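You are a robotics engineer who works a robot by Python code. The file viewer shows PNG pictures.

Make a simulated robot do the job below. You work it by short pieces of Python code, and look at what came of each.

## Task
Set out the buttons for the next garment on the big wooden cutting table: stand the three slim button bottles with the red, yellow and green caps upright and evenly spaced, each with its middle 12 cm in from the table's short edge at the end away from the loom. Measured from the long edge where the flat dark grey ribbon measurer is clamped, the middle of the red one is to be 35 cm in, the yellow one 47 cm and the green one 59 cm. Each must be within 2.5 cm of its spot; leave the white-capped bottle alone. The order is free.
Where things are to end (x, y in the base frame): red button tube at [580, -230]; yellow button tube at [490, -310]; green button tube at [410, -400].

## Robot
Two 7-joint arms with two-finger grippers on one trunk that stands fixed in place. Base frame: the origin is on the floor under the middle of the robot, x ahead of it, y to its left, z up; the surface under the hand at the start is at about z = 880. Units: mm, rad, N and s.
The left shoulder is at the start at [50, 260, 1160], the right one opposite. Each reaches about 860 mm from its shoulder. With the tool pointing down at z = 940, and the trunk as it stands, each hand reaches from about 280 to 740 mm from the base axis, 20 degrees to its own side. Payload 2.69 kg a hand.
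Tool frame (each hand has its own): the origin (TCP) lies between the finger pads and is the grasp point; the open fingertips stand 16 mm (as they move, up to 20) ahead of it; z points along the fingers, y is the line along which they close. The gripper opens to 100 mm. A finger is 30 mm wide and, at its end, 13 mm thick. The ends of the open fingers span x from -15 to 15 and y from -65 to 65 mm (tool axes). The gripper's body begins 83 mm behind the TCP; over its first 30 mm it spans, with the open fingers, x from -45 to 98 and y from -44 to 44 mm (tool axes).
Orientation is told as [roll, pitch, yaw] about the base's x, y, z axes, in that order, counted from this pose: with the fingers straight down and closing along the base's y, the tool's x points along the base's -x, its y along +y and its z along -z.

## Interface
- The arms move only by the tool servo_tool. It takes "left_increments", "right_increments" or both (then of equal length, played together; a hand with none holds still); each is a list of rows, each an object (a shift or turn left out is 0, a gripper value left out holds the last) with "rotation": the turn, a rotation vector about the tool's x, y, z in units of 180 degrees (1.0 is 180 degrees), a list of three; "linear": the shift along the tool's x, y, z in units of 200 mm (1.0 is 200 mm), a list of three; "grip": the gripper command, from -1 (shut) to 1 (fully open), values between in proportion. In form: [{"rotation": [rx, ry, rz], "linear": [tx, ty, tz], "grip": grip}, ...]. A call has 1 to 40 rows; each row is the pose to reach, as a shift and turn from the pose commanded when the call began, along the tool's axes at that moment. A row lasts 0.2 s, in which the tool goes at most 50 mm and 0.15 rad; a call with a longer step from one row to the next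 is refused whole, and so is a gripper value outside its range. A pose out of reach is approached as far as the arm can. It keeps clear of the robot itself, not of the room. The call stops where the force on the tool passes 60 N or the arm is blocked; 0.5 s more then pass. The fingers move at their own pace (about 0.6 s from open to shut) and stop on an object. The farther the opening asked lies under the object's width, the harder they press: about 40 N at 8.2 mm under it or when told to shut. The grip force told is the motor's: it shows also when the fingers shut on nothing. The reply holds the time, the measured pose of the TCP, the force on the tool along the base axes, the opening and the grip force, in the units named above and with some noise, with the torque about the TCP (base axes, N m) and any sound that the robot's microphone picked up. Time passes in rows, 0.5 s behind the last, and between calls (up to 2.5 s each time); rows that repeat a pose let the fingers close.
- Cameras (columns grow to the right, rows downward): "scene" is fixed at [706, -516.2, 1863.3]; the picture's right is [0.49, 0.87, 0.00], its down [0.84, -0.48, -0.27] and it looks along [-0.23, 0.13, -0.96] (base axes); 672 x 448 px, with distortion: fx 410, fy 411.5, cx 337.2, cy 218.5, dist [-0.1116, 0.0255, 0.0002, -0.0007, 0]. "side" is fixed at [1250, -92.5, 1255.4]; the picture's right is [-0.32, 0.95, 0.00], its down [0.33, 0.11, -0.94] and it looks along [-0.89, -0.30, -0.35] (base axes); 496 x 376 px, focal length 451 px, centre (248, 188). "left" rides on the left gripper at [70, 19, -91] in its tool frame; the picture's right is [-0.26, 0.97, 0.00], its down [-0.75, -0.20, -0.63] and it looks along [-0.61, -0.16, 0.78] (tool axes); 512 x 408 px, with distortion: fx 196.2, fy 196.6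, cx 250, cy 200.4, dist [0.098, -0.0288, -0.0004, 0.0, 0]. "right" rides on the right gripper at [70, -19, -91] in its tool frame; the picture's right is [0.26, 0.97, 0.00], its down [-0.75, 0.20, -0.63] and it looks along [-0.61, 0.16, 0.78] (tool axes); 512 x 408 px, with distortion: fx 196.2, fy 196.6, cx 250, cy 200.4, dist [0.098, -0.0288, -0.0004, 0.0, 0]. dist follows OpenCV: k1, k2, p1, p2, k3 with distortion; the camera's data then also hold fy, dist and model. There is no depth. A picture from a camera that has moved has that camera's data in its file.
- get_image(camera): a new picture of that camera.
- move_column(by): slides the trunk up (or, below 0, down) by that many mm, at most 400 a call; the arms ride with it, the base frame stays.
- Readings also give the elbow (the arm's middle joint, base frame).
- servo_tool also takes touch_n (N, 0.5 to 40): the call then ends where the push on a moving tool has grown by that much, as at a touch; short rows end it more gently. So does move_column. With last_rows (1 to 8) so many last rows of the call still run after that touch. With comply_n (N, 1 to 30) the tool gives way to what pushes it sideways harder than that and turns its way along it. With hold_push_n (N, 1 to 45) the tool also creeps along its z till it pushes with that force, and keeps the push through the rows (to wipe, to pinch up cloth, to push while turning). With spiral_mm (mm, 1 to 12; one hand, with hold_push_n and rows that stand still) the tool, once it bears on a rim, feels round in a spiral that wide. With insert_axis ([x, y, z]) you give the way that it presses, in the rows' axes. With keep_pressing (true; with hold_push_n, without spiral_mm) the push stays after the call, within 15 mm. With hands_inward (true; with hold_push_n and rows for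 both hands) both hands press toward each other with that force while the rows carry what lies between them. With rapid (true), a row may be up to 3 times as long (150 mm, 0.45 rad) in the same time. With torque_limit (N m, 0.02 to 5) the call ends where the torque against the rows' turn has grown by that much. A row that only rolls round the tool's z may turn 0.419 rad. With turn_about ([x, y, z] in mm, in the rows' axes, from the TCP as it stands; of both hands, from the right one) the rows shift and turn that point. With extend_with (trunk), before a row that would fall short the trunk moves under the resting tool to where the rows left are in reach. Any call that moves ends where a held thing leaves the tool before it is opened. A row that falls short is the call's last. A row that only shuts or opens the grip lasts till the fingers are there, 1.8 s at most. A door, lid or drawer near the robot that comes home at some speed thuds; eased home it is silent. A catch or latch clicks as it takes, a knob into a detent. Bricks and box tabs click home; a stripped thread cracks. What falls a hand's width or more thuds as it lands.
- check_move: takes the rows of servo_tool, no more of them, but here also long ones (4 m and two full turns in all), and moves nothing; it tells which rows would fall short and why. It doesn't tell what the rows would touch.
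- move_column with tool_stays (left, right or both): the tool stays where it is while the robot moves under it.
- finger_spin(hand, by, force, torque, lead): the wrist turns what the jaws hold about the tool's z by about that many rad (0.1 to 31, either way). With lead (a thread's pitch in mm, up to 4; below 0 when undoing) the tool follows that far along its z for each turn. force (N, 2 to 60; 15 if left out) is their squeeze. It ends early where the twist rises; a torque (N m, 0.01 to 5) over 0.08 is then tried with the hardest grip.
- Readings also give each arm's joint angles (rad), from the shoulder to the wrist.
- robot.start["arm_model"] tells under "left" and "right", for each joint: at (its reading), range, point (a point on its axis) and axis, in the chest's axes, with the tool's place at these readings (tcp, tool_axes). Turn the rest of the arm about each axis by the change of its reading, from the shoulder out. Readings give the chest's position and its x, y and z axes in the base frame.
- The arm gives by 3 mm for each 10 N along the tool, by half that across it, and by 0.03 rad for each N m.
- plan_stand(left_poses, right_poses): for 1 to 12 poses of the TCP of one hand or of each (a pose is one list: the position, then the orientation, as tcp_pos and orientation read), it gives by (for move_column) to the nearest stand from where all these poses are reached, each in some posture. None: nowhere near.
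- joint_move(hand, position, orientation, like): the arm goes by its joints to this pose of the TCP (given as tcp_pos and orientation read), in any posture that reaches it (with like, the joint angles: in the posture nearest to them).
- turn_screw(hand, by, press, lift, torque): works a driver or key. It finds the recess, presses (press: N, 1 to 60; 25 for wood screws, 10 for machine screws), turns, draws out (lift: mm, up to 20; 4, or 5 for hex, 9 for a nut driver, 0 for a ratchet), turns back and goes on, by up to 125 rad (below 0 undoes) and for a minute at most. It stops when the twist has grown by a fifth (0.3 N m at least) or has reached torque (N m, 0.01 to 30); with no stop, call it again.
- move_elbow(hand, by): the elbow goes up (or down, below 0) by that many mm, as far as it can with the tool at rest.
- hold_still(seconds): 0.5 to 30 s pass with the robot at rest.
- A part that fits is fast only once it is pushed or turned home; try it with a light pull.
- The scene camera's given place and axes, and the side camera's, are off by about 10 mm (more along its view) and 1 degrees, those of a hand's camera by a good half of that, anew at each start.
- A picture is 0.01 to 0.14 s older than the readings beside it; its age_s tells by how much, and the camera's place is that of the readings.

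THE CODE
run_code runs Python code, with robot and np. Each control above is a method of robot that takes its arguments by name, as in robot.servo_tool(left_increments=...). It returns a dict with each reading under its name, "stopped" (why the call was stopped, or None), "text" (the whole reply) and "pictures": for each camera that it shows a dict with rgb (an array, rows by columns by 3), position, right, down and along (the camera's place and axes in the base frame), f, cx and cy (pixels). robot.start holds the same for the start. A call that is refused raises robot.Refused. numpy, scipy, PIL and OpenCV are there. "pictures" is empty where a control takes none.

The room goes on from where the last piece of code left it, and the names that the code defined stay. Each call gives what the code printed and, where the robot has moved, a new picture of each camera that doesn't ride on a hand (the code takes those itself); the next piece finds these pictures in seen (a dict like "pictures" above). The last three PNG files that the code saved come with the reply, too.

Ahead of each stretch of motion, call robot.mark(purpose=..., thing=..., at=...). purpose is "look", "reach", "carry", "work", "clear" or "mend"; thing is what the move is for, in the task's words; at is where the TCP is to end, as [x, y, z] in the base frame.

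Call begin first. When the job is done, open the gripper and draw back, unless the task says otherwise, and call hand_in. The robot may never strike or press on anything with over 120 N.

Request:
begin()

```text
The code runs in /workdir/runs/start0.
time_s: 0.0
left_tcp_pos: [376.5, -25.0, 1187.3]
left_orientation: [0.003, 0.001, 0.0]
left_ft_force: [-0.1, -0.1, -0.5]
left_moment: [0.01, -0.01, 0.02]
left_gripper_width: 99.7
left_gripper_force: 0.0
left_joint angles: [2.079, 0.138, -1.44, 1.555, -1.061, 1.759, -1.641]
left_elbow: [337.4, 284.3, 1321.5]
right_tcp_pos: [287.2, -339.7, 1188.4]
right_orientation: [0.002, 0.0, -0.002]
right_ft_force: [0.3, -0.3, 0.6]
right_moment: [0.0, 0.0, 0.03]
right_gripper_width: 100.3
right_gripper_force: 0.0
right_joint angles: [0.087, 2.056, 0.527, 2.159, -0.815, 1.744, -2.37]
right_elbow: [52.0, -543.9, 1324.6]
trunk travel left (down, up): [-218.0, 104.0]
chest position: [0.8, -0.4, 1161.2]
chest axes: [[1.0, 0.0, 0.0], [0.0, 1.0, 0.0], [0.0, 0.0, 1.0]]
at 0 s; pictures: scene, side
```

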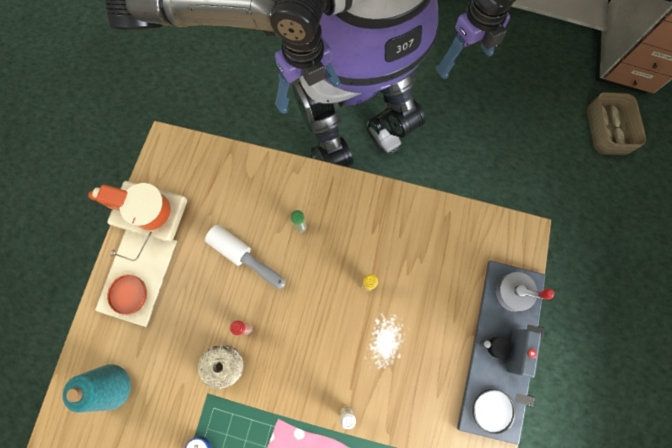

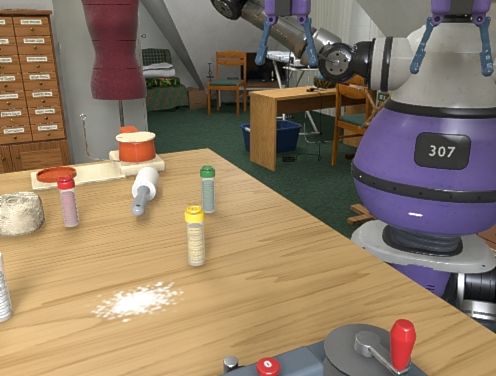

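```python
import numpy as np, cv2
from PIL import Image
print(robot.start.keys())
print(robot.start['arm_model'])
P=robot.start['pictures']
for k,v in P.items():
    print(k,{a:b for a,b in v.items() if a!='rgb'})
def save(name,rgb,s=2,box=None):
    im=Image.fromarray(np.asarray(rgb).astype(np.uint8))
    if box: im=im.crop(box)
    im=im.resize((int(im.width*s),int(im.height*s)),Image.BICUBIC); im.save(name)
save('scene.png',P['scene']['rgb'],2)
save('side.png',P['side']['rgb'],3)
```

```text
dict_keys(['stopped', 'text', 'time_s', 'left_tcp_pos', 'left_orientation', 'left_ft_force', 'left_moment', 'left_gripper_width', 'left_gripper_force', 'left_joint angles', 'left_elbow', 'right_tcp_pos', 'right_orientation', 'right_ft_force', 'right_moment', 'right_gripper_width', 'right_gripper_force', 'right_joint angles', 'right_elbow', 'trunk travel left (down, up)', 'chest position', 'chest axes', 'pictures', 'arm_model'])
{'left': {'at': [2.07904, 0.13718, -1.4399, 1.55509, -1.06151, 1.75894, -1.64009], 'range': [[-1.15192, 2.96706], [-0.40143, 2.56563], [-2.56563, 2.56563], [0.03491, 2.51327], [-2.86234, 2.86234], [-2.00713, 2.00713], [-3.00197, 3.00197]], 'point': [[50.0, 191.4, 0.0], [50.0, 260.0, 0.0], [135.7, 273.5, 47.7], [336.7, 285.5, 162.7], [361.0, 188.2, 191.5], [375.9, -25.0, 232.3], [375.9, -25.0, 177.3]], 'axis': [[0.0, -1.0, 0.0], [-0.4866, 0.0, 0.8736], [-0.8654, -0.1368, -0.4821], [0.4981, -0.1292, -0.8575], [-0.0686, 0.9799, -0.1875], [0.9976, 0.0698, 0.0002], [-0.0003, 0.0005, 1.0]], 'slides': [False, False, False, False, False, False, False], 'tcp': [376.0, -25.1, 27.3], 'tool_axes': [[-1.0, -0.0006, -0.0003], [-0.0006, 1.0, -0.0005], [0.0003, -0.0005, -1.0]]}, 'right': {'at': [0.08639, 2.0567, 0.52779, 2.1595, -0.81577, 1.74411, -2.37086], 'range': [[-1.15192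, 2.96706], [-0.40143, 2.56563], [-2.56563, 2.56563], [0.03491, 2.51327], [-2.86234, 2.86234], [-2.00713, 2.00713], [-3.00197, 3.00197]], 'point': [[50.0, -191.4, 0.0], [50.0, -260.0, 0.0], [46.0, -347.5, 46.1], [53.1, -547.1, 163.9], [133.9, -488.9, 195.1], [287.6, -339.5, 232.6], [287.6, -339.5, 177.6]], 'axis': [[0.0, -1.0, 0.0], [-0.9963, 0.0, -0.0863], [-0.0403, -0.8842, 0.4653], [-0.5676, 0.4035, 0.7176], [0.7063, 0.6866, 0.1726], [-0.6971, 0.717, 0.0004], [-0.0001, 0.0004, -1.0]], 'slides': [False, False, False, False, False, False, False], 'tcp': [287.6, -339.4, 27.6], 'tool_axes': [[-1.0, -0.0006, 0.0001], [-0.0006, 1.0, 0.0004], [-0.0001, 0.0004, -1.0]]}}
scene {'position': array([ 706. , -516.2, 1863.3]), 'right': array([0.4947, 0.869 , 0.    ]), 'down': array([ 0.837 , -0.4765, -0.2689]), 'along': array([-0.2336,  0.133 , -0.9632]), 'f': 410.0, 'cx': 337.2, 'cy': 218.5, 'fy': 411.5, 'dist': array([-0.1116,  0.0255,  0.0002, -0.0007,  0.    ]), 'model': 'radial', 'age_s': 0.072}
right {'position': array([ 217.9, -359. , 1279.2]), 'right': array([-0.2584,  0.966 ,  0.001 ]), 'down': array([0.7507, 0.2002, 0.6295]), 'along': array([ 0.6079,  0.1635, -0.7769]), 'f': 196.2, 'cx': 250.0, 'cy': 200.4, 'fy': 196.6, 'dist': array([ 0.098 , -0.0288, -0.0004,  0.    ,  0.    ]), 'model': 'radial', 'age_s': 0.108}
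left {'position': array([ 306.6,   -9. , 1279.5]), 'right': array([2.569e-01, 9.664e-01, 1.000e-04]), 'down': array([ 0.7495, -0.1993,  0.6312]), 'along': array([ 0.6101, -0.1621, -0.7756]), 'f': 196.2, 'cx': 250.0, 'cy': 200.4, 'fy': 196.6, 'dist': array([ 0.098 , -0.0288, -0.0004,  0.    ,  0.    ]), 'model': 'radial', 'age_s': 0.077}
side {'position': array([1250. ,  -92.5, 1255.4]), 'right': array([-0.324 ,  0.9461,  0.    ]), 'down': array([ 0.3303,  0.1131, -0.9371]), 'along': array([-0.8865, -0.3036, -0.3491]), 'f': 450.8, 'cx': 248.0, 'cy': 188.0, 'age_s': 0.095}
at 0 s; pictures: scene.png, side.png
```

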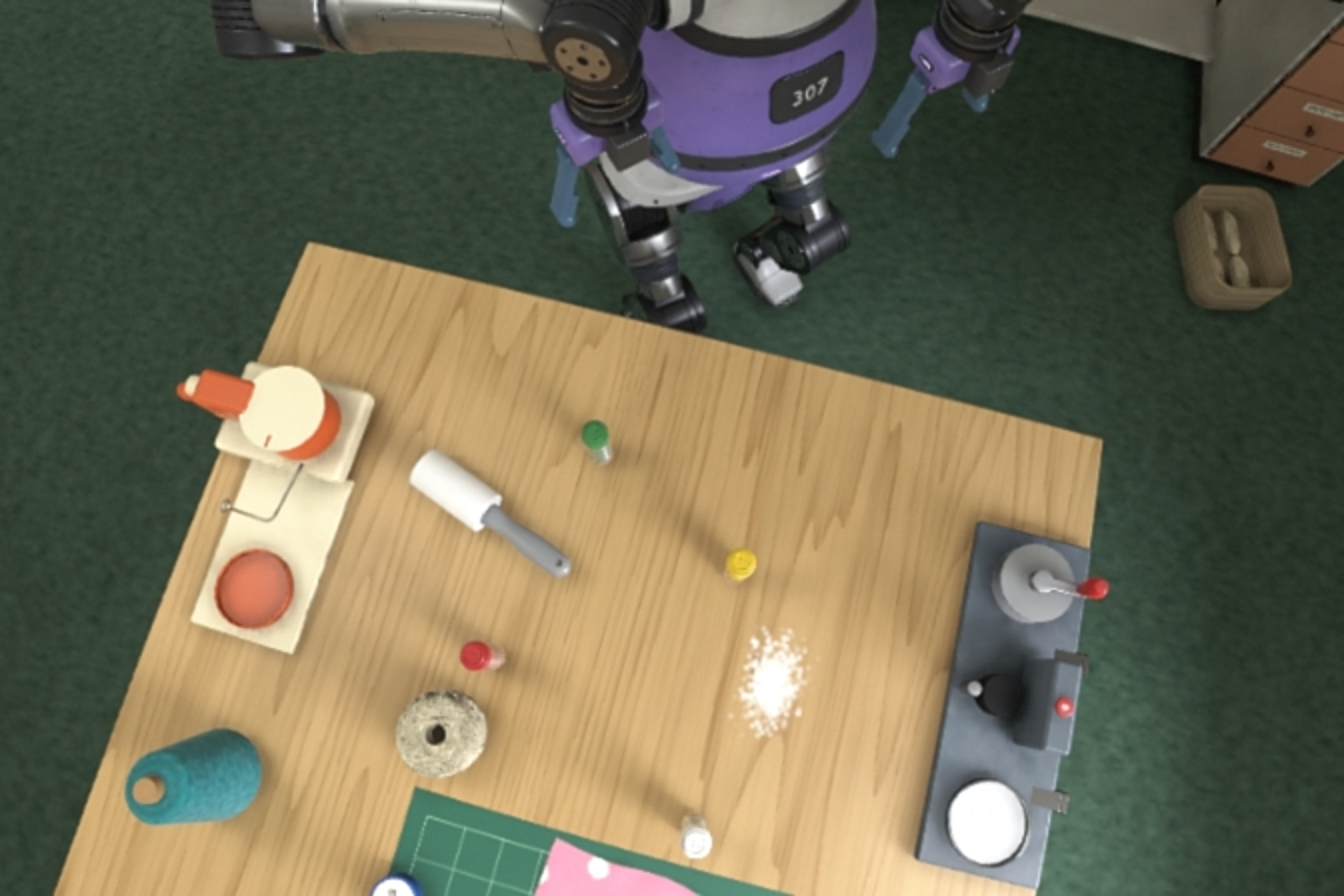

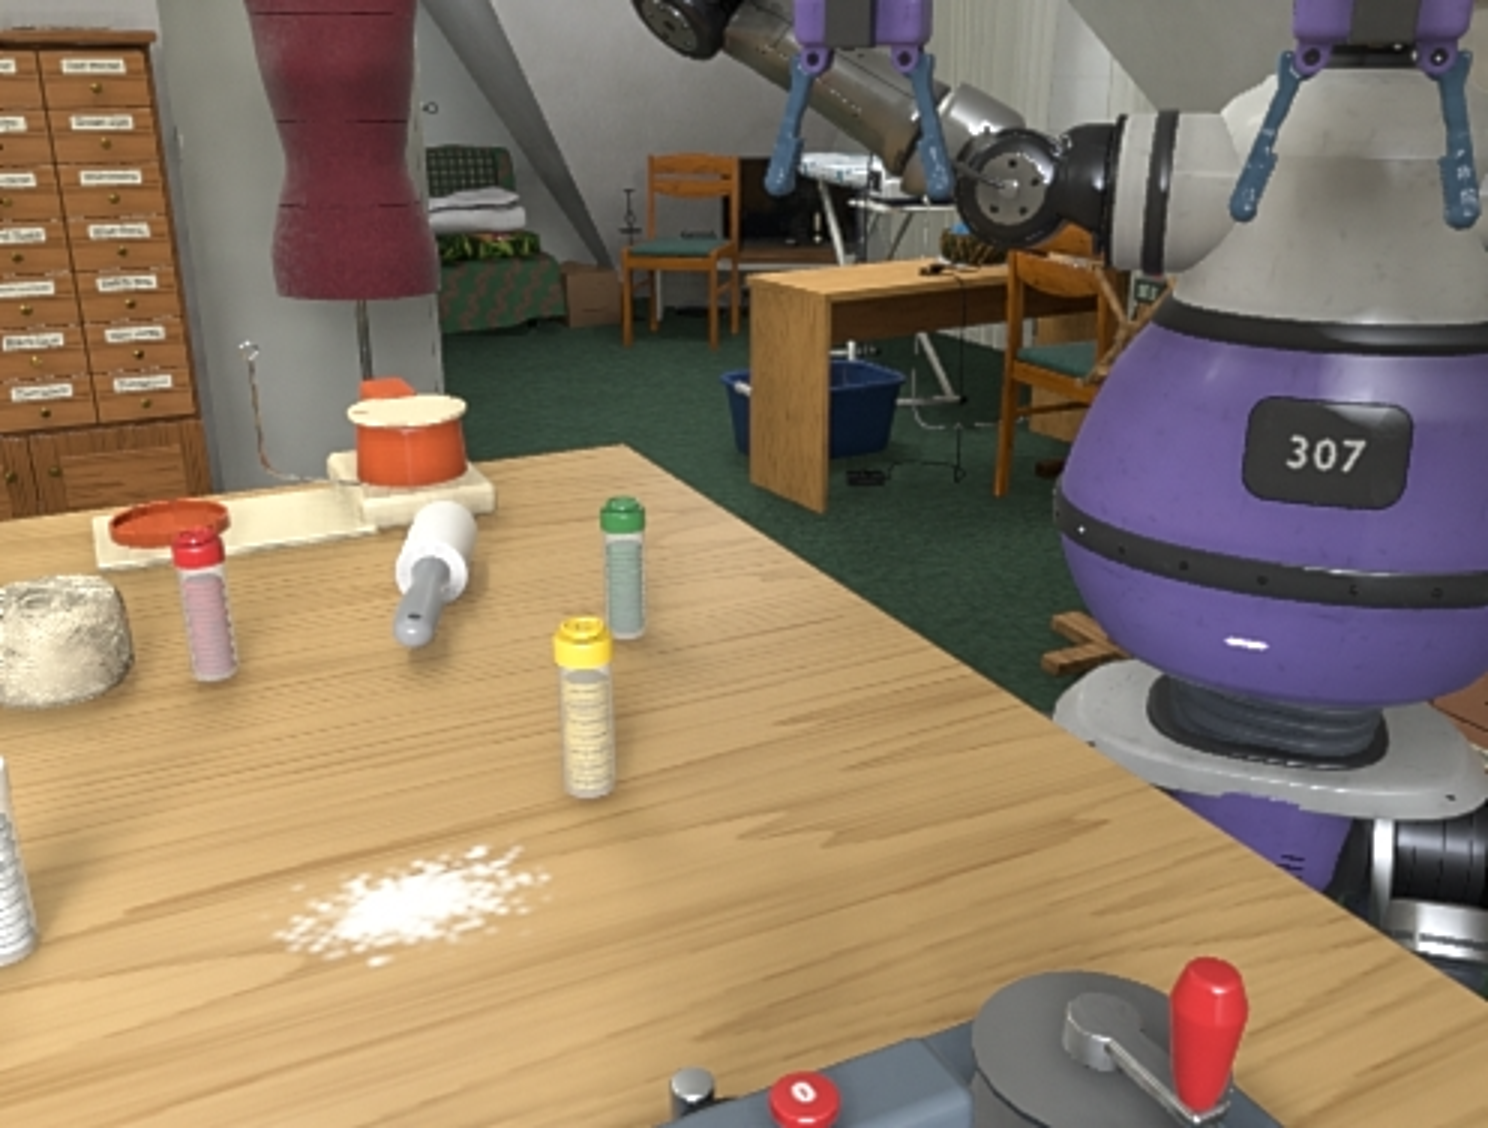

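```python
def Kof(c):
    return np.array([[c['f'],0,c['cx']],[0,c.get('fy',c['f']),c['cy']],[0,0,1.]])
def Dof(c): return np.array(c.get('dist',np.zeros(5)),float)
def Rof(c): return np.array([c['right'],c['down'],c['along']],float)
def ray(c,u,v):
    p=cv2.undistortPointsIter(np.array([[[u,v]]],float),Kof(c),Dof(c),None,None,(3,100,1e-9)).ravel()
    d=Rof(c).T@np.array([p[0],p[1],1.]); return np.array(c['position'],float),d/np.linalg.norm(d)
def onz(c,u,v,z):
    o,d=ray(c,u,v); return o+d*(z-o[2])/d[2]
def proj(c,X):
    X=np.atleast_2d(np.array(X,float)); Y=(X-np.array(c['position']))@Rof(c).T
    return cv2.projectPoints(Y,np.zeros(3),np.zeros(3),Kof(c),Dof(c))[0].reshape(-1,2)
def tri(rays):
    A=np.zeros((3,3));b=np.zeros(3)
    for o,d in rays:
        M=np.eye(3)-np.outer(d,d);A+=M;b+=M@o
    X=np.linalg.solve(A,b)
    return X,[np.linalg.norm(np.cross(X-o,d)) for o,d in rays]
np.set_printoptions(precision=1,suppress=True)
sc,sd=P['scene'],P['side']
def u2(u,v,s): return ((u+.5)/s-.5,(v+.5)/s-.5)
for n,a,b,base in [('g',(595,433),(622,501),(626,633)),('y',(741,563),(583,625),(589,788)),('r',(474,655),(197,533),(214,674))]:
    print(n,tri([ray(sc,*u2(*a,2)),ray(sd,*u2(*b,3))]),onz(sd,*u2(*base,3),880))
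print('corner',tri([ray(sc,*u2(309,242,2)),ray(sd,*u2(624,444,3))]))
for p in [(309,242),(1103,438),(1037,890),(55,890)]:
    print(p,onz(sc,*u2(*p,2),880))
save('L.png',P['left']['rgb'],2.5)
save('R.png',P['right']['rgb'],2.5)
```

```text
g (array([ 437.7, -465. ,  970.2]), [np.float64(4.493547314667374), np.float64(4.49354731466741)]) [ 452.8 -453.6  880. ]
y (array([ 645.5, -396.3,  970.2]), [np.float64(4.466634518341622), np.float64(4.466634518341628)]) [ 657.7 -386.3  880. ]
r (array([ 589.7, -694.5,  971.7]), [np.float64(3.8895275362394517), np.float64(3.8895275362392443)]) [ 602.3 -681.3  880. ]
corner (array([ -34.3, -676.1,  869.3]), [np.float64(6.35001181514554), np.float64(6.35001181514536)])
(309, 242) [ -22.7 -679.7  880. ]
(1103, 438) [740.2  97.4 880. ]
(1037, 890) [1131.4 -285.9  880. ]
(55, 890) [  584.6 -1279.4   880. ]
at 0 s; pictures: L.png, R.png
```

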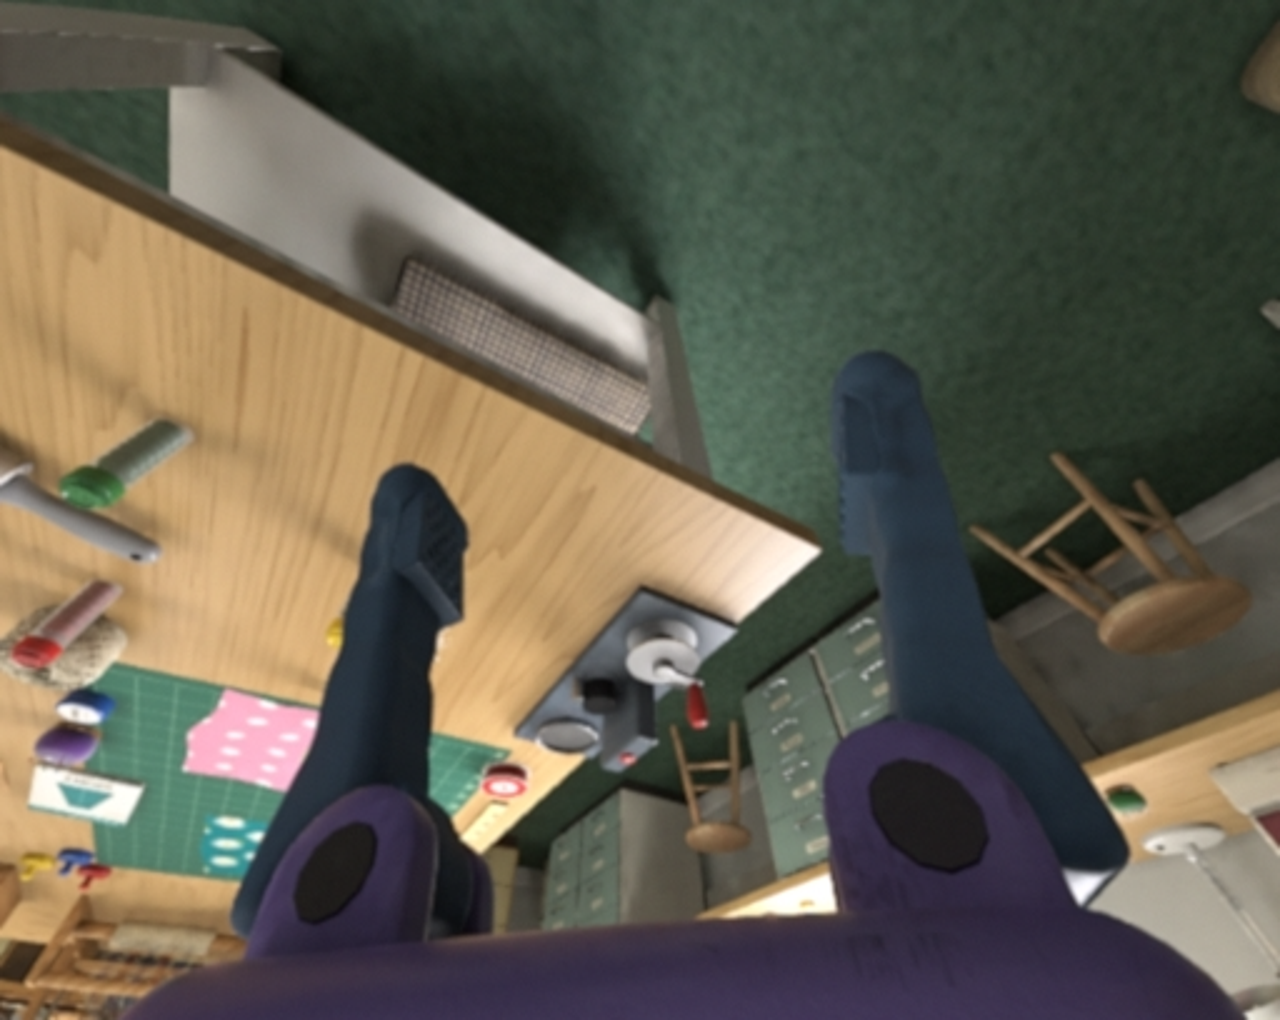

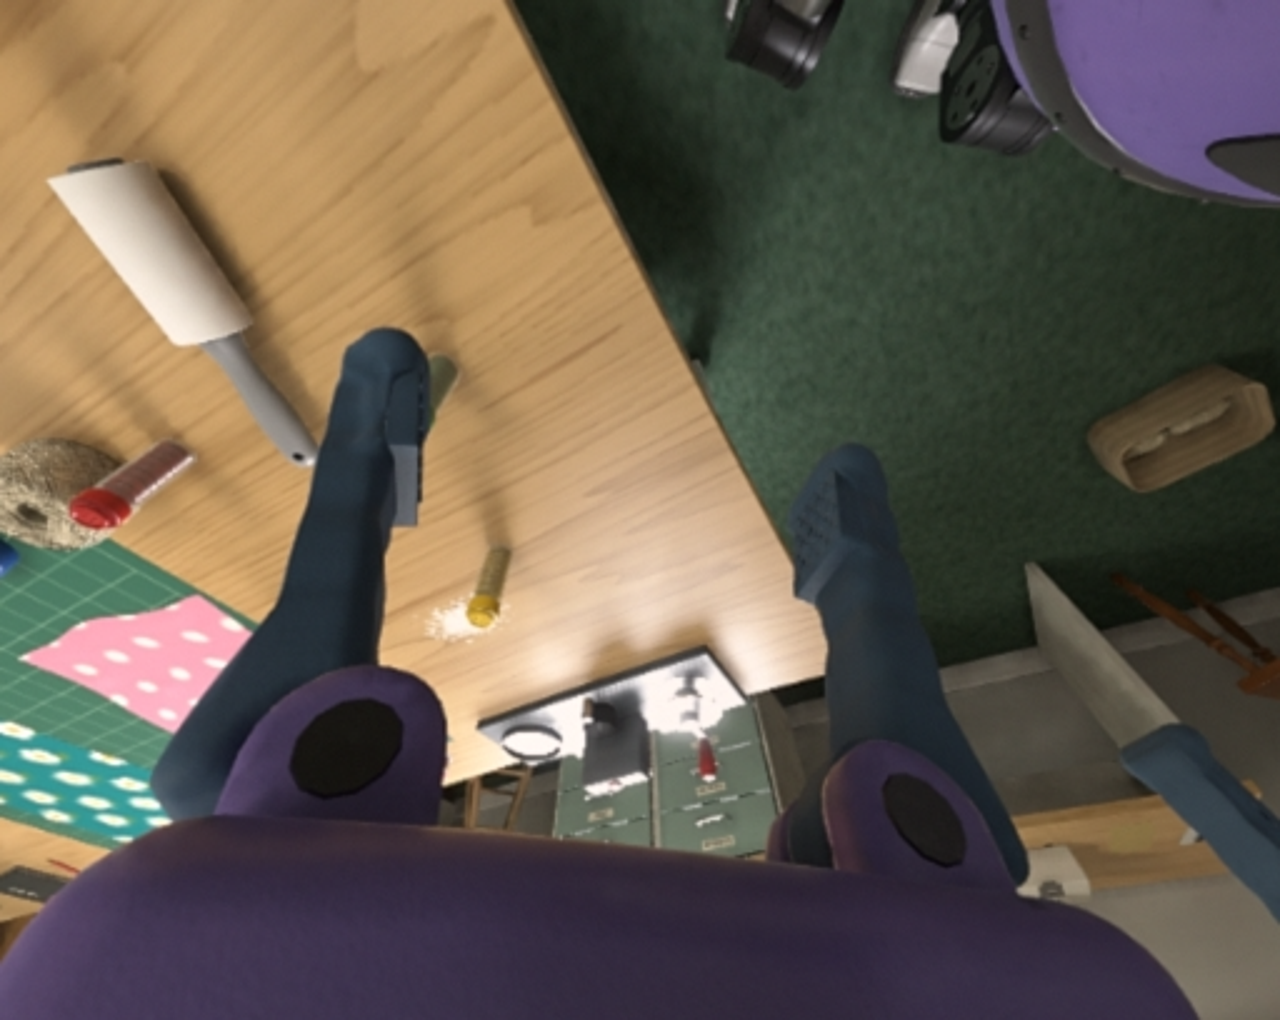

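```python
def avg(cam,n=4):
    cs=[robot.get_image(camera=cam)['pictures'][cam] for i in range(n)]
    c=dict(cs[0]); c['rgb']=np.mean([x['rgb'] for x in cs],0)
    for k in ['position','right','down','along']: c[k]=np.mean([x[k] for x in cs],0)
    return c
C0={k:avg(k) for k in ['scene','side','left','right']}
from PIL import ImageDraw
def crops(name,items,s=8,half=32,cols=3):
    W=2*half*s
    rows=(len(items)+cols-1)//cols
    out=Image.new('RGB',(W*cols,W*rows))
    for i,(c,u,v) in enumerate(items):
        im=Image.fromarray(np.asarray(c['rgb']).astype(np.uint8)).crop((u-half,v-half,u+half,v+half)).resize((W,W),Image.BICUBIC)
        d=ImageDraw.Draw(im)
        for x in range(u-half,u+half):
            if x%10==0:
                X=(x-(u-half)+.5)*s; d.line([(X,0),(X,10)],fill=(0,255,255)); d.text((X+2,10),str(x),fill=(0,0,255))
                for y in range(v-half,v+half):
                    if y%10==0:
                        Y=(y-(v-half)+.5)*s; d.ellipse([X-1,Y-1,X+1,Y+1],fill=(0,0,255))
        for y in range(v-half,v+half):
            if y%10==0:
                Y=(y-(v-half)+.5)*s; d.line([(0,Y),(10,Y)],fill=(0,255,255)); d.text((12,Y),str(y),fill=(0,0,255))
        out.paste(im,((i%cols)*W,(i//cols)*W))
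    out.save(name)
crops('a.png',[(C0['scene'],298,220),(C0['scene'],370,282),(C0['scene'],240,328),(C0['side'],208,189),(C0['side'],195,236),(C0['side'],68,202)])
crops('b.png',[(C0['left'],50,186),(C0['left'],32,250),(C0['right'],54,194),(C0['right'],195,235),(C0['left'],300,230),(C0['right'],285,280)])
```

```text
at 0 s; pictures: a.png, b.png
```

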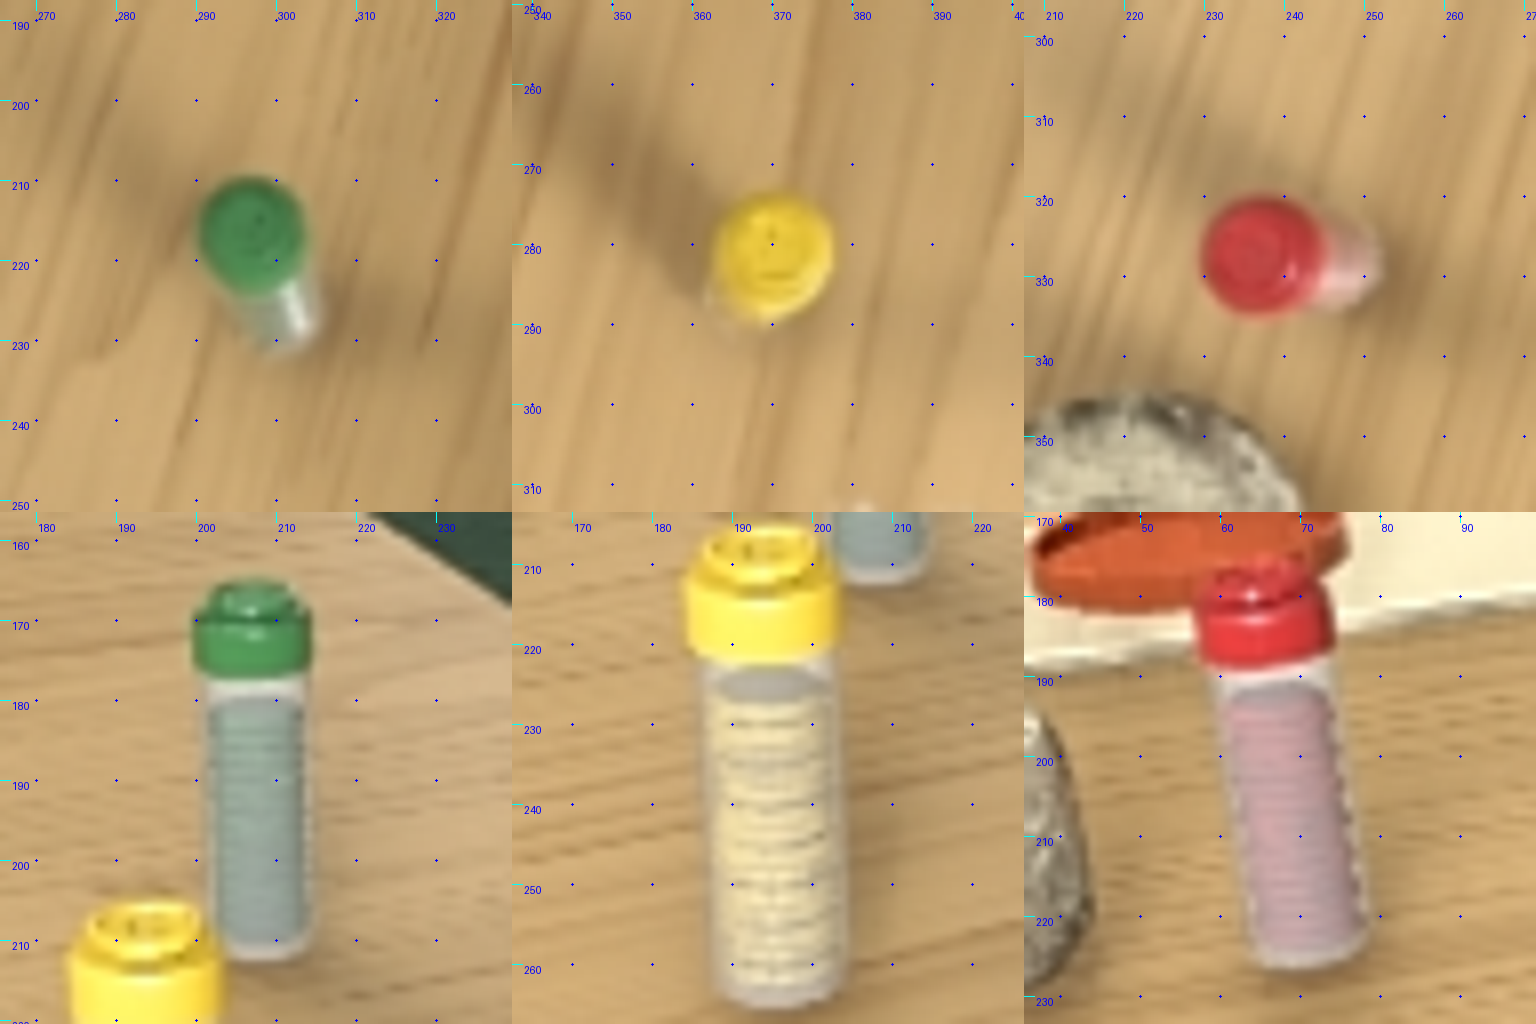

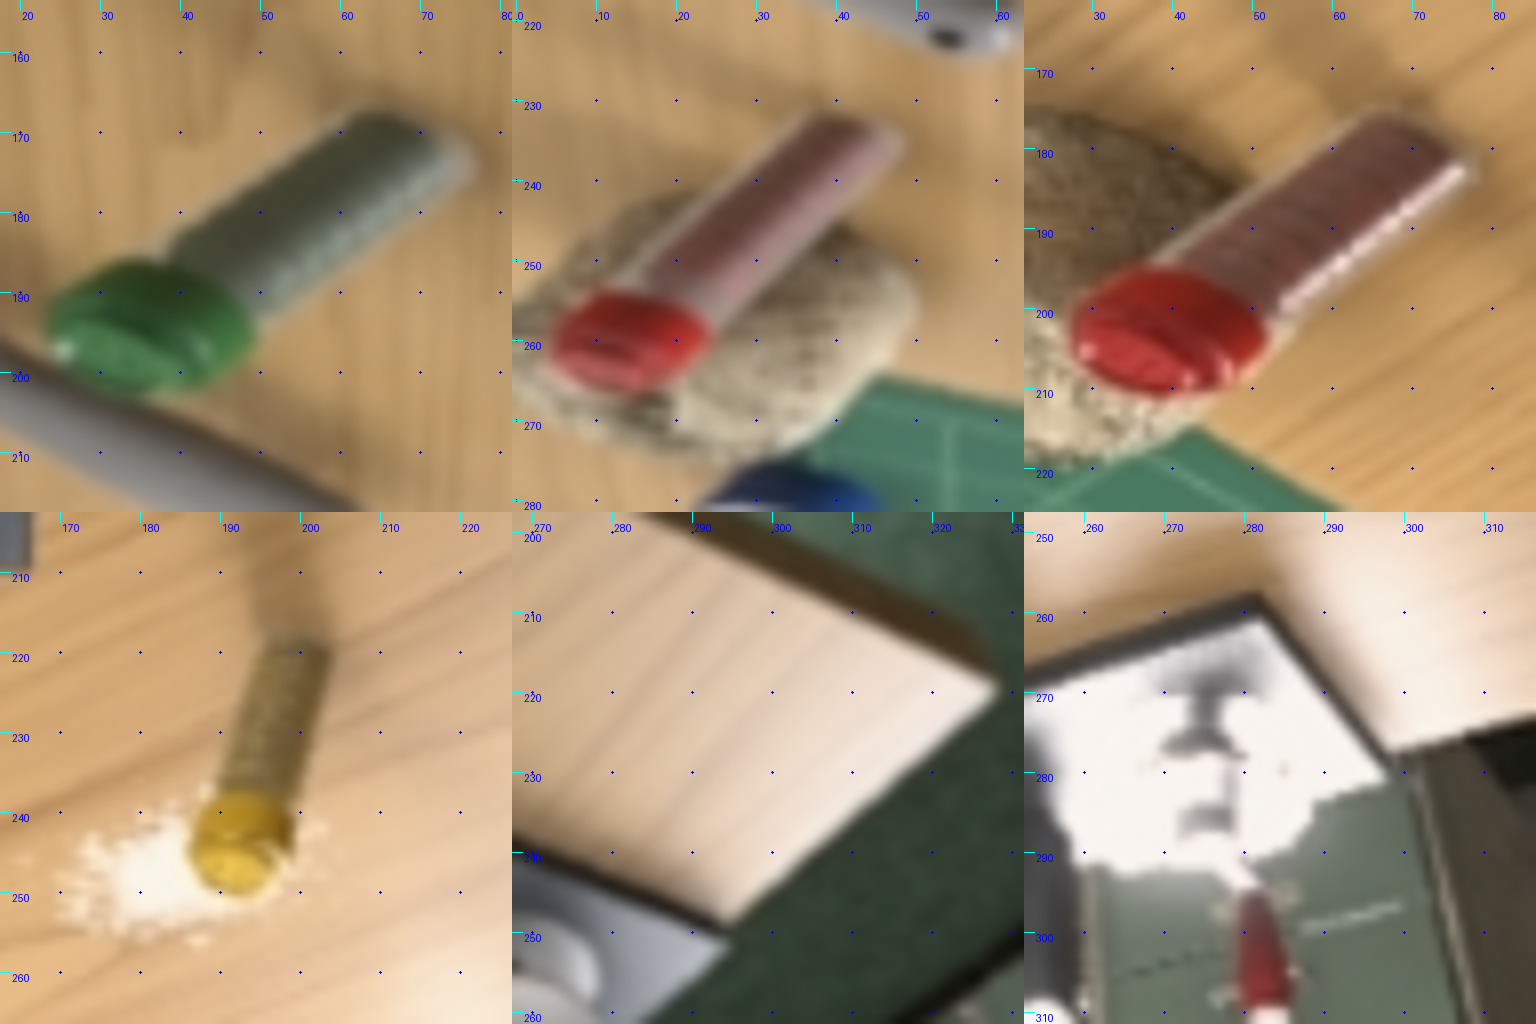

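```python
S,D,L,R_=C0['scene'],C0['side'],C0['left'],C0['right']
crops('a.png',[(S,154,125),(S,545,225),(S,495,265),(S,275,280),(S,210,395),(S,462,425),(L,52,220),(L,257,238),(L,208,290),(R_,118,180),(R_,194,290),(D,138,205)],s=10,half=18,cols=4)
crops('b.png',[(S,283,105),(S,333,75),(S,443,70),(S,488,48),(D,260,58),(D,312,58),(D,414,66),(D,482,68),(D,208,150),(S,545,294),(D,402,328),(L,278,284)],s=10,half=18,cols=4)
for h in ['left','right']:
    t=np.array(robot.start[h+'_tcp_pos'])
    for sgn in (-1,1):
        X=t+[0,sgn*57,-16]; print(h,sgn,proj(S,X),proj(D,X),proj(C0[h],X))
```

```text
left -1 [[444.3  69.6]] [[413.   70.6]] [[174.4 198.4]]
left 1 [[489.   47.8]] [[483.9  72.9]] [[346.5 159.9]]
right -1 [[283.4 102.7]] [[259.2  61. ]] [[158.2 161.9]]
right 1 [[335.   77.4]] [[311.3  62.5]] [[330.6 200.5]]
at 0 s; pictures: a.png, b.png
```

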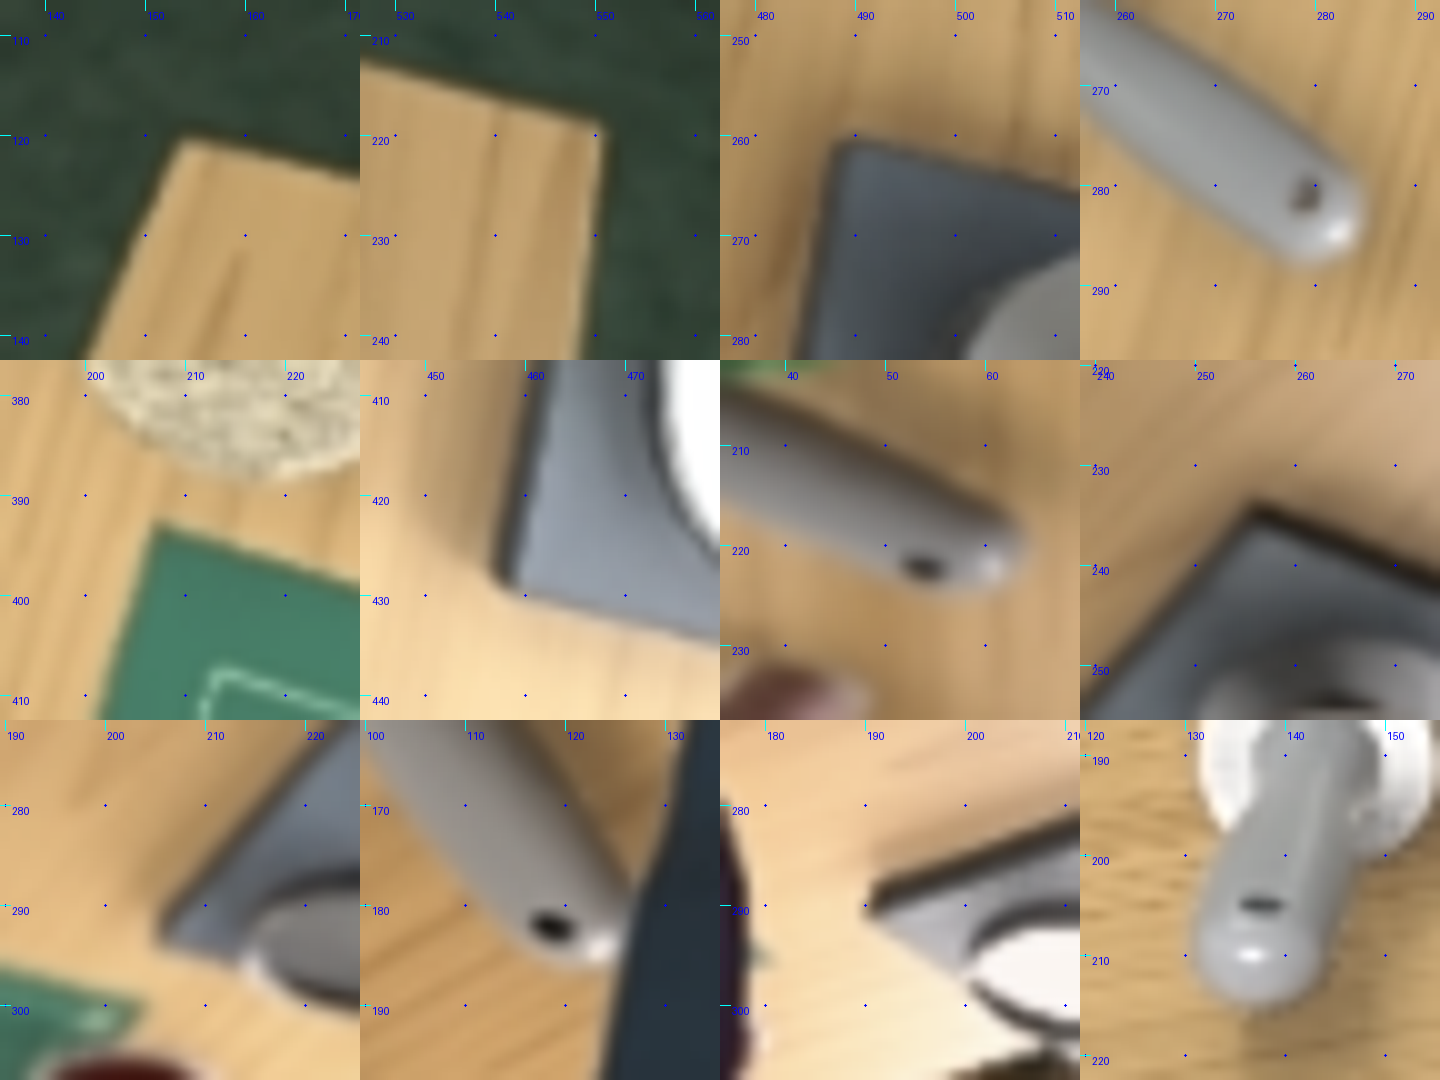

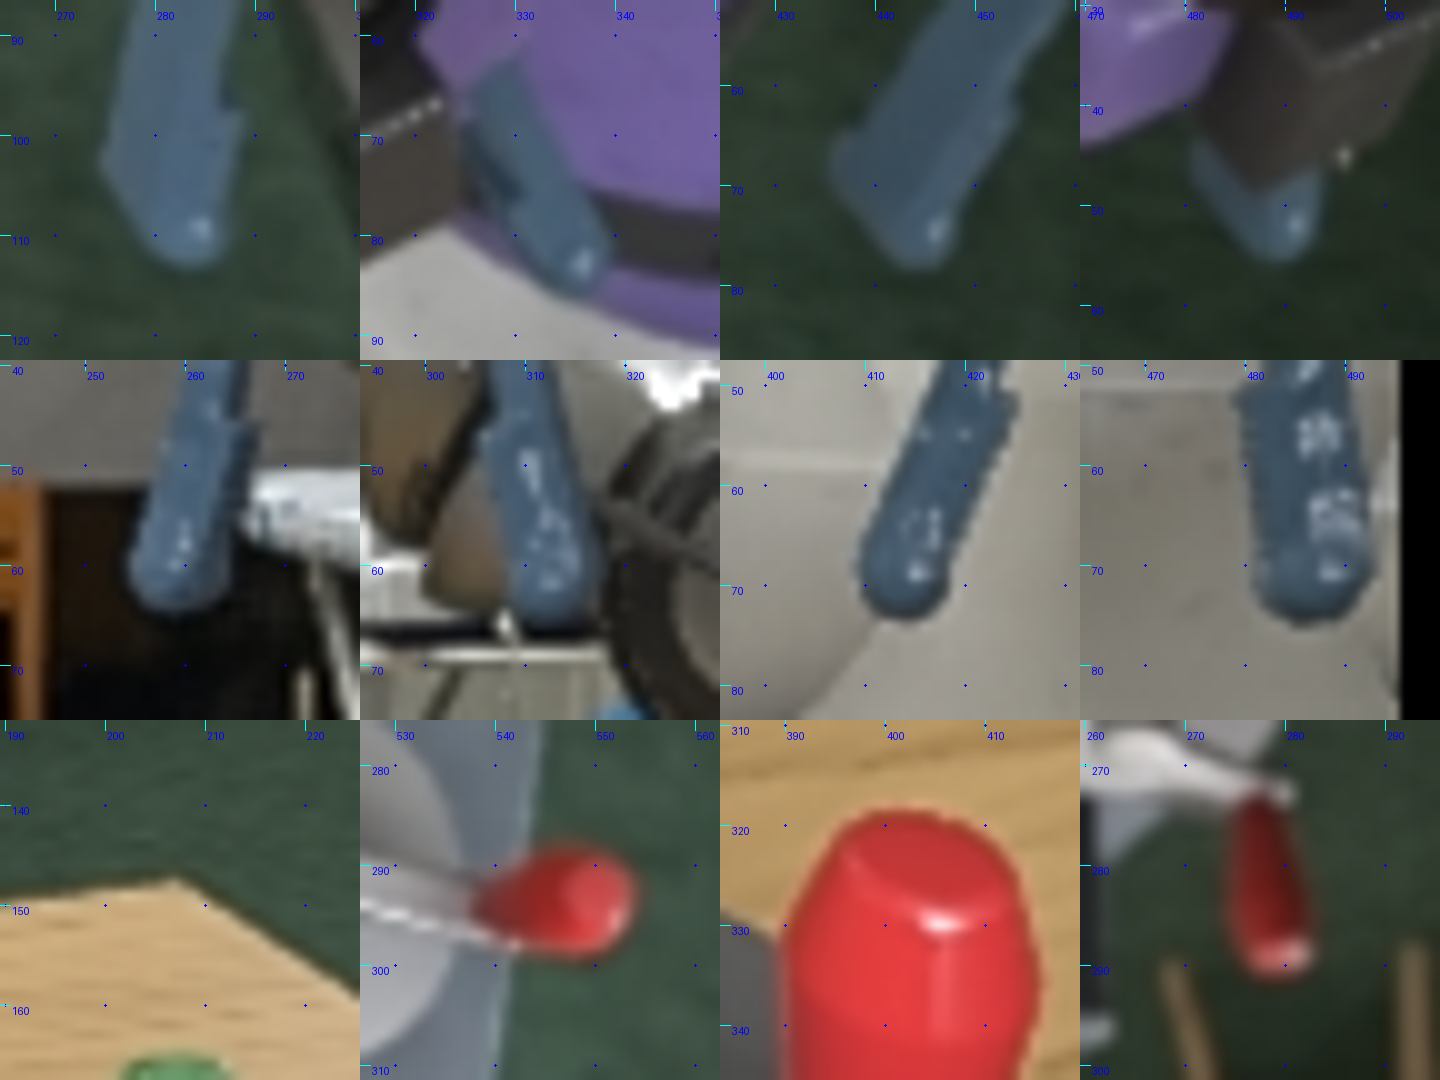

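```python
from scipy.spatial.transform import Rotation as Rot, Slerp
from scipy.optimize import least_squares
def corr(c,p):
    # p: 3 shift (camera axes), 3 rotation (camera axes)
    R=Rof(c); R2=Rot.from_rotvec(p[3:]).as_matrix().T@R
    d=dict(c); d['position']=np.array(c['position'])+R.T@p[:3]; d['right'],d['down'],d['along']=R2
    return d
cams=['scene','side','left','right']
obs=[] # (camname, cam, point, uv, sigma)
def add(pt,sig=0.6,**k):
    for n,uv in k.items(): obs.append((n,C0[n],pt,np.array(uv,float),sig))
add('gT',scene=(296.7,215.7),side=(207,166.6),left=(33,198.7))
add('yT',scene=(370.2,280.6),side=(193.6,207.7),right=(192,247))
add('rT',scene=(236.2,327.4),side=(65,177.6),left=(11.5,263.3),right=(36.5,206.5))
add('gB',1.0,scene=(300.5,226.7),side=(208,210.3),left=(68.5,172.3))
add('yB',1.0,side=(196,262),right=(199.5,221.5))
add('rB',1.0,scene=(246.8,328.8),side=(70.8,223.8),left=(42,235.5),right=(70.5,180.5))
add('hole',scene=(279.1,280.9),side=(137.6,205),left=(53.8,222.3),right=(118.7,182.1))
add('cA',scene=(551.2,218.8),left=(328.5,219.5))
add('cB',scene=(153.6,120.2),side=(207.3,147.3))
add('m1',0.8,scene=(489.3,260.5),left=(256.3,236.3),right=(282.2,260.8))
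add('m2',0.8,scene=(459,430),left=(205.3,294.3),right=(190,291.5))
add('mat',0.8,scene=(206.8,392.5),left=(45,264.3),right=(43,214.7))
add('crank',0.8,scene=(550.3,293),side=(404,323.3),left=(279.3,289.5))
known={}
for h,uvs in [('right',[((280.8,105.5),(259.3,60.3)),((332.8,80),(312.6,61.7))]),('left',[((441.8,71.5),(413.8,69)),((487.2,49.5),(487,71))])]:
    for sgn,(a,b) in zip((-1,1),uvs):
        n=h+str(sgn); known[n]=np.array(robot.start[h+'_tcp_pos'])+[0,sgn*57.5,-8]
        add(n,1.3,scene=a,side=b)
free=['hole','m1','m2','crank']; ont=['cA','cB','mat']; bots=['g','y','r']
def unpack(x):
    cp={n:x[6*i:6*i+6] for i,n in enumerate(cams)}; i=24
    zt,H=x[i:i+2]; i+=2; pts=dict(known)
    for n in free: pts[n]=x[i:i+3]; i+=3
    for n in ont: pts[n]=np.r_[x[i:i+2],zt+(2 if n=='mat' else 0)]; i+=2
    for n in bots: pts[n+'B']=np.r_[x[i:i+2],zt]; pts[n+'T']=np.r_[x[i:i+2],zt+H]; i+=2
    return cp,zt,H,pts
def res(x):
    cp,zt,H,pts=unpack(x); r=[]
    for n,c,pt,uv,s in obs: r+=list((proj(corr(c,cp[n]),pts[pt])[0]-uv)/s)
    for n in cams:
        k=1 if n in('scene','side') else .55
        r+=list(cp[n]/(k*np.array([7,7,12,.012,.012,.012])))
    r.append((zt-880)/5)
    return np.array(r)
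x0=np.r_[np.zeros(24),880,95,520,-560,900,750,-80,900,1050,-380,900,850,0,1000,740,97,-22,-680,680,-850,440,-462,648,-393,592,-690]
so=least_squares(res,x0,x_scale='jac',loss='soft_l1')
cp,zt,H,pts=unpack(so.x)
sdv=np.sqrt(np.diag(np.linalg.inv(so.jac.T@so.jac)))
print(zt,H,so.cost,sdv[24:26],sdv[-6:])
for n in cams: print(n,cp[n][:3],np.degrees(cp[n][3:]))
for n,p in pts.items(): print(n,p)
r=res(so.x)
for i,o in enumerate(obs):
    if np.abs(r[2*i:2*i+2]).max()>1.2: print(o[0],o[2],r[2*i:2*i+2])
e=(pts['cB']-pts['cA'])[:2]; print(np.linalg.norm(e)); e/=np.linalg.norm(e); nn=np.array([-e[1],e[0]])
for d in (350,470,590): print(pts['cA'][:2]+d*e+120*nn)
```

```text
880.8573619312832 93.90420480679857 55.001480879768536 [2.6 1.4] [2.3 2.  2.5 2.  2.8 3.1]
scene [ 1.3 -2.5 -4.3] [0.4 0.1 0.3]
side [-0.4 -0.4  4. ] [ 0.4 -0.  -0.1]
left [-0.2 -2.2 -6.4] [0.2 0.  0. ]
right [ 2.3  3.5 -5.4] [ 0.1 -0.2 -0.2]
right-1 [ 287.2 -397.2 1180.4]
right1 [ 287.2 -282.2 1180.4]
left-1 [ 376.5  -82.5 1179.3]
left1 [ 376.5   32.5 1179.3]
hole [ 531.8 -571.3  914.5]
m1 [ 742.5 -105.8  894.6]
m2 [1023.5 -384.1  895.7]
crank [868.3 -70.4 993.2]
cA [738.7 105.6 880.9]
cB [ -37.2 -672.2  880.9]
mat [ 695.9 -793.1  882.9]
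gB [ 433.3 -462.7  880.9]
gT [ 433.3 -462.7  974.8]
yB [ 641.7 -393.8  880.9]
yT [ 641.7 -393.8  974.8]
rB [ 585.3 -693.   880.9]
rT [ 585.3 -693.   974.8]
side gT [-0.1  1.3]
left rT [-0.9  1.3]
side yB [-0.2 -2. ]
side rB [ 0.4 -1.3]
scene mat [27.9  0.4]
left mat [ 1.3 -1.4]
right mat [-8.3 -9. ]
1098.6119974843848
[ 576.5 -227. ]
[ 491.8 -311.9]
[ 407.  -396.9]
at 0 s; pictures: none, as the robot has not moved
```

```python
obs=[o for o in obs if not(o[2]=='mat' and o[0]!='scene')]
so=least_squares(res,so.x,x_scale='jac',loss='soft_l1'); cp,zt,H,pts=unpack(so.x)
print(zt,H,so.cost)
for n in cams: print(n,cp[n][:3],np.degrees(cp[n][3:]))
for n in ['gB','yB','rB','cA','cB']: print(n,pts[n])
e=(pts['cB']-pts['cA'])[:2]; print(np.linalg.norm(e)); e/=np.linalg.norm(e); nn=np.array([-e[1],e[0]])
for d in (350,470,590): print(pts['cA'][:2]+d*e+120*nn)

R0=np.diag([-1.,1,-1])
def ori(yaw,tilt=0): return Rot.from_euler('xyz',[0,-np.radians(tilt),np.radians(yaw)]).as_matrix()@R0
def Rread(o): return Rot.from_euler('xyz',o).as_matrix()@R0
cmd={'p':np.array([287.5,-339.5,1187.8]),'R':ori(0),'w':100.}
def torows(poses,frm=None):
    frm=frm or cmd; rows=[]
    for p,R,w in poses:
        rows.append({'linear':list(map(float,frm['R'].T@(np.array(p)-frm['p'])/200)),'rotation':list(map(float,Rot.from_matrix(frm['R'].T@R).as_rotvec()/np.pi)),'grip':float(np.clip(w/50-1,-1,1))})
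    return rows
G,Y,Rd=pts['gB'][:2],pts['yB'][:2],pts['rB'][:2]
TG,TY,TR=np.array([408,-397.5]),np.array([492.7,-312.5]),np.array([577.4,-227.5])
for tilt in (25,30,35):
  yaw=-40
  seq=[(np.r_[G,1030],ori(yaw)),(np.r_[G,945],ori(yaw)),(np.r_[TG,970],ori(yaw)),(np.r_[TG,945],ori(yaw)),(np.r_[TG,1030],ori(yaw)),
     (np.r_[Y,1030],ori(yaw)),(np.r_[Y,945],ori(yaw)),(np.r_[TY,945],ori(yaw)),(np.r_[TY,1030],ori(yaw)),
     (np.r_[Rd,945]-85*ori(yaw,tilt)[:,2],ori(yaw,tilt)),(np.r_[Rd,945],ori(yaw,tilt)),(np.r_[Rd,1020],ori(yaw,tilt)),(np.r_[TR,1020],ori(yaw,tilt)),(np.r_[TR,945],ori(yaw,tilt)),(np.r_[TR,945]-140*ori(yaw,tilt)[:,2],ori(yaw,tilt))]
  print(tilt,robot.check_move(right_increments=torows([(p,R,70) for p,R in seq]))['text'])
```

```text
880.661045320652 94.54301624290245 9.9947948369016
scene [ 1.3 -3.4 -4.3] [0.3 0.1 0.4]
side [-1.1 -1.   4.3] [ 0.3  0.  -0.1]
left [ 0.3 -3.  -5.9] [ 0.1 -0.  -0. ]
right [ 0.5  2.8 -4.9] [ 0.  -0.1 -0.3]
gB [ 433.3 -462.8  880.7]
yB [ 641.6 -394.1  880.7]
rB [ 585.2 -692.8  880.7]
cA [739.1 105.  880.7]
cB [ -37.8 -672.   880.7]
1098.768658703939
[ 576.5 -227.3]
[ 491.6 -312.2]
[ 406.8 -397.1]
25 right hand would fall short: row 7, 14, 15 (row 7: joint 1, 2 at its end (1 is at the shoulder); short by 86.0 mm and 0.0 rad; another posture of the arm reaches the last pose; with extend_with the robot looks for a place from which the rows are in reach)
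30 right hand would fall short: row 7, 13, 14, 15 (row 7: joint 1, 2 at its end (1 is at the shoulder); short by 86.0 mm and 0.0 rad; another posture of the arm reaches the last pose; with extend_with the robot looks for a place from which the rows are in reach)
35 right hand would fall short: row 7, 13, 14, 15 (row 7: joint 1, 2 at its end (1 is at the shoulder); short by 86.0 mm and 0.0 rad; another posture of the arm reaches the last pose; with extend_with the robot looks for a place from which the rows are in reach)
at 0 s; pictures: scene, side
```

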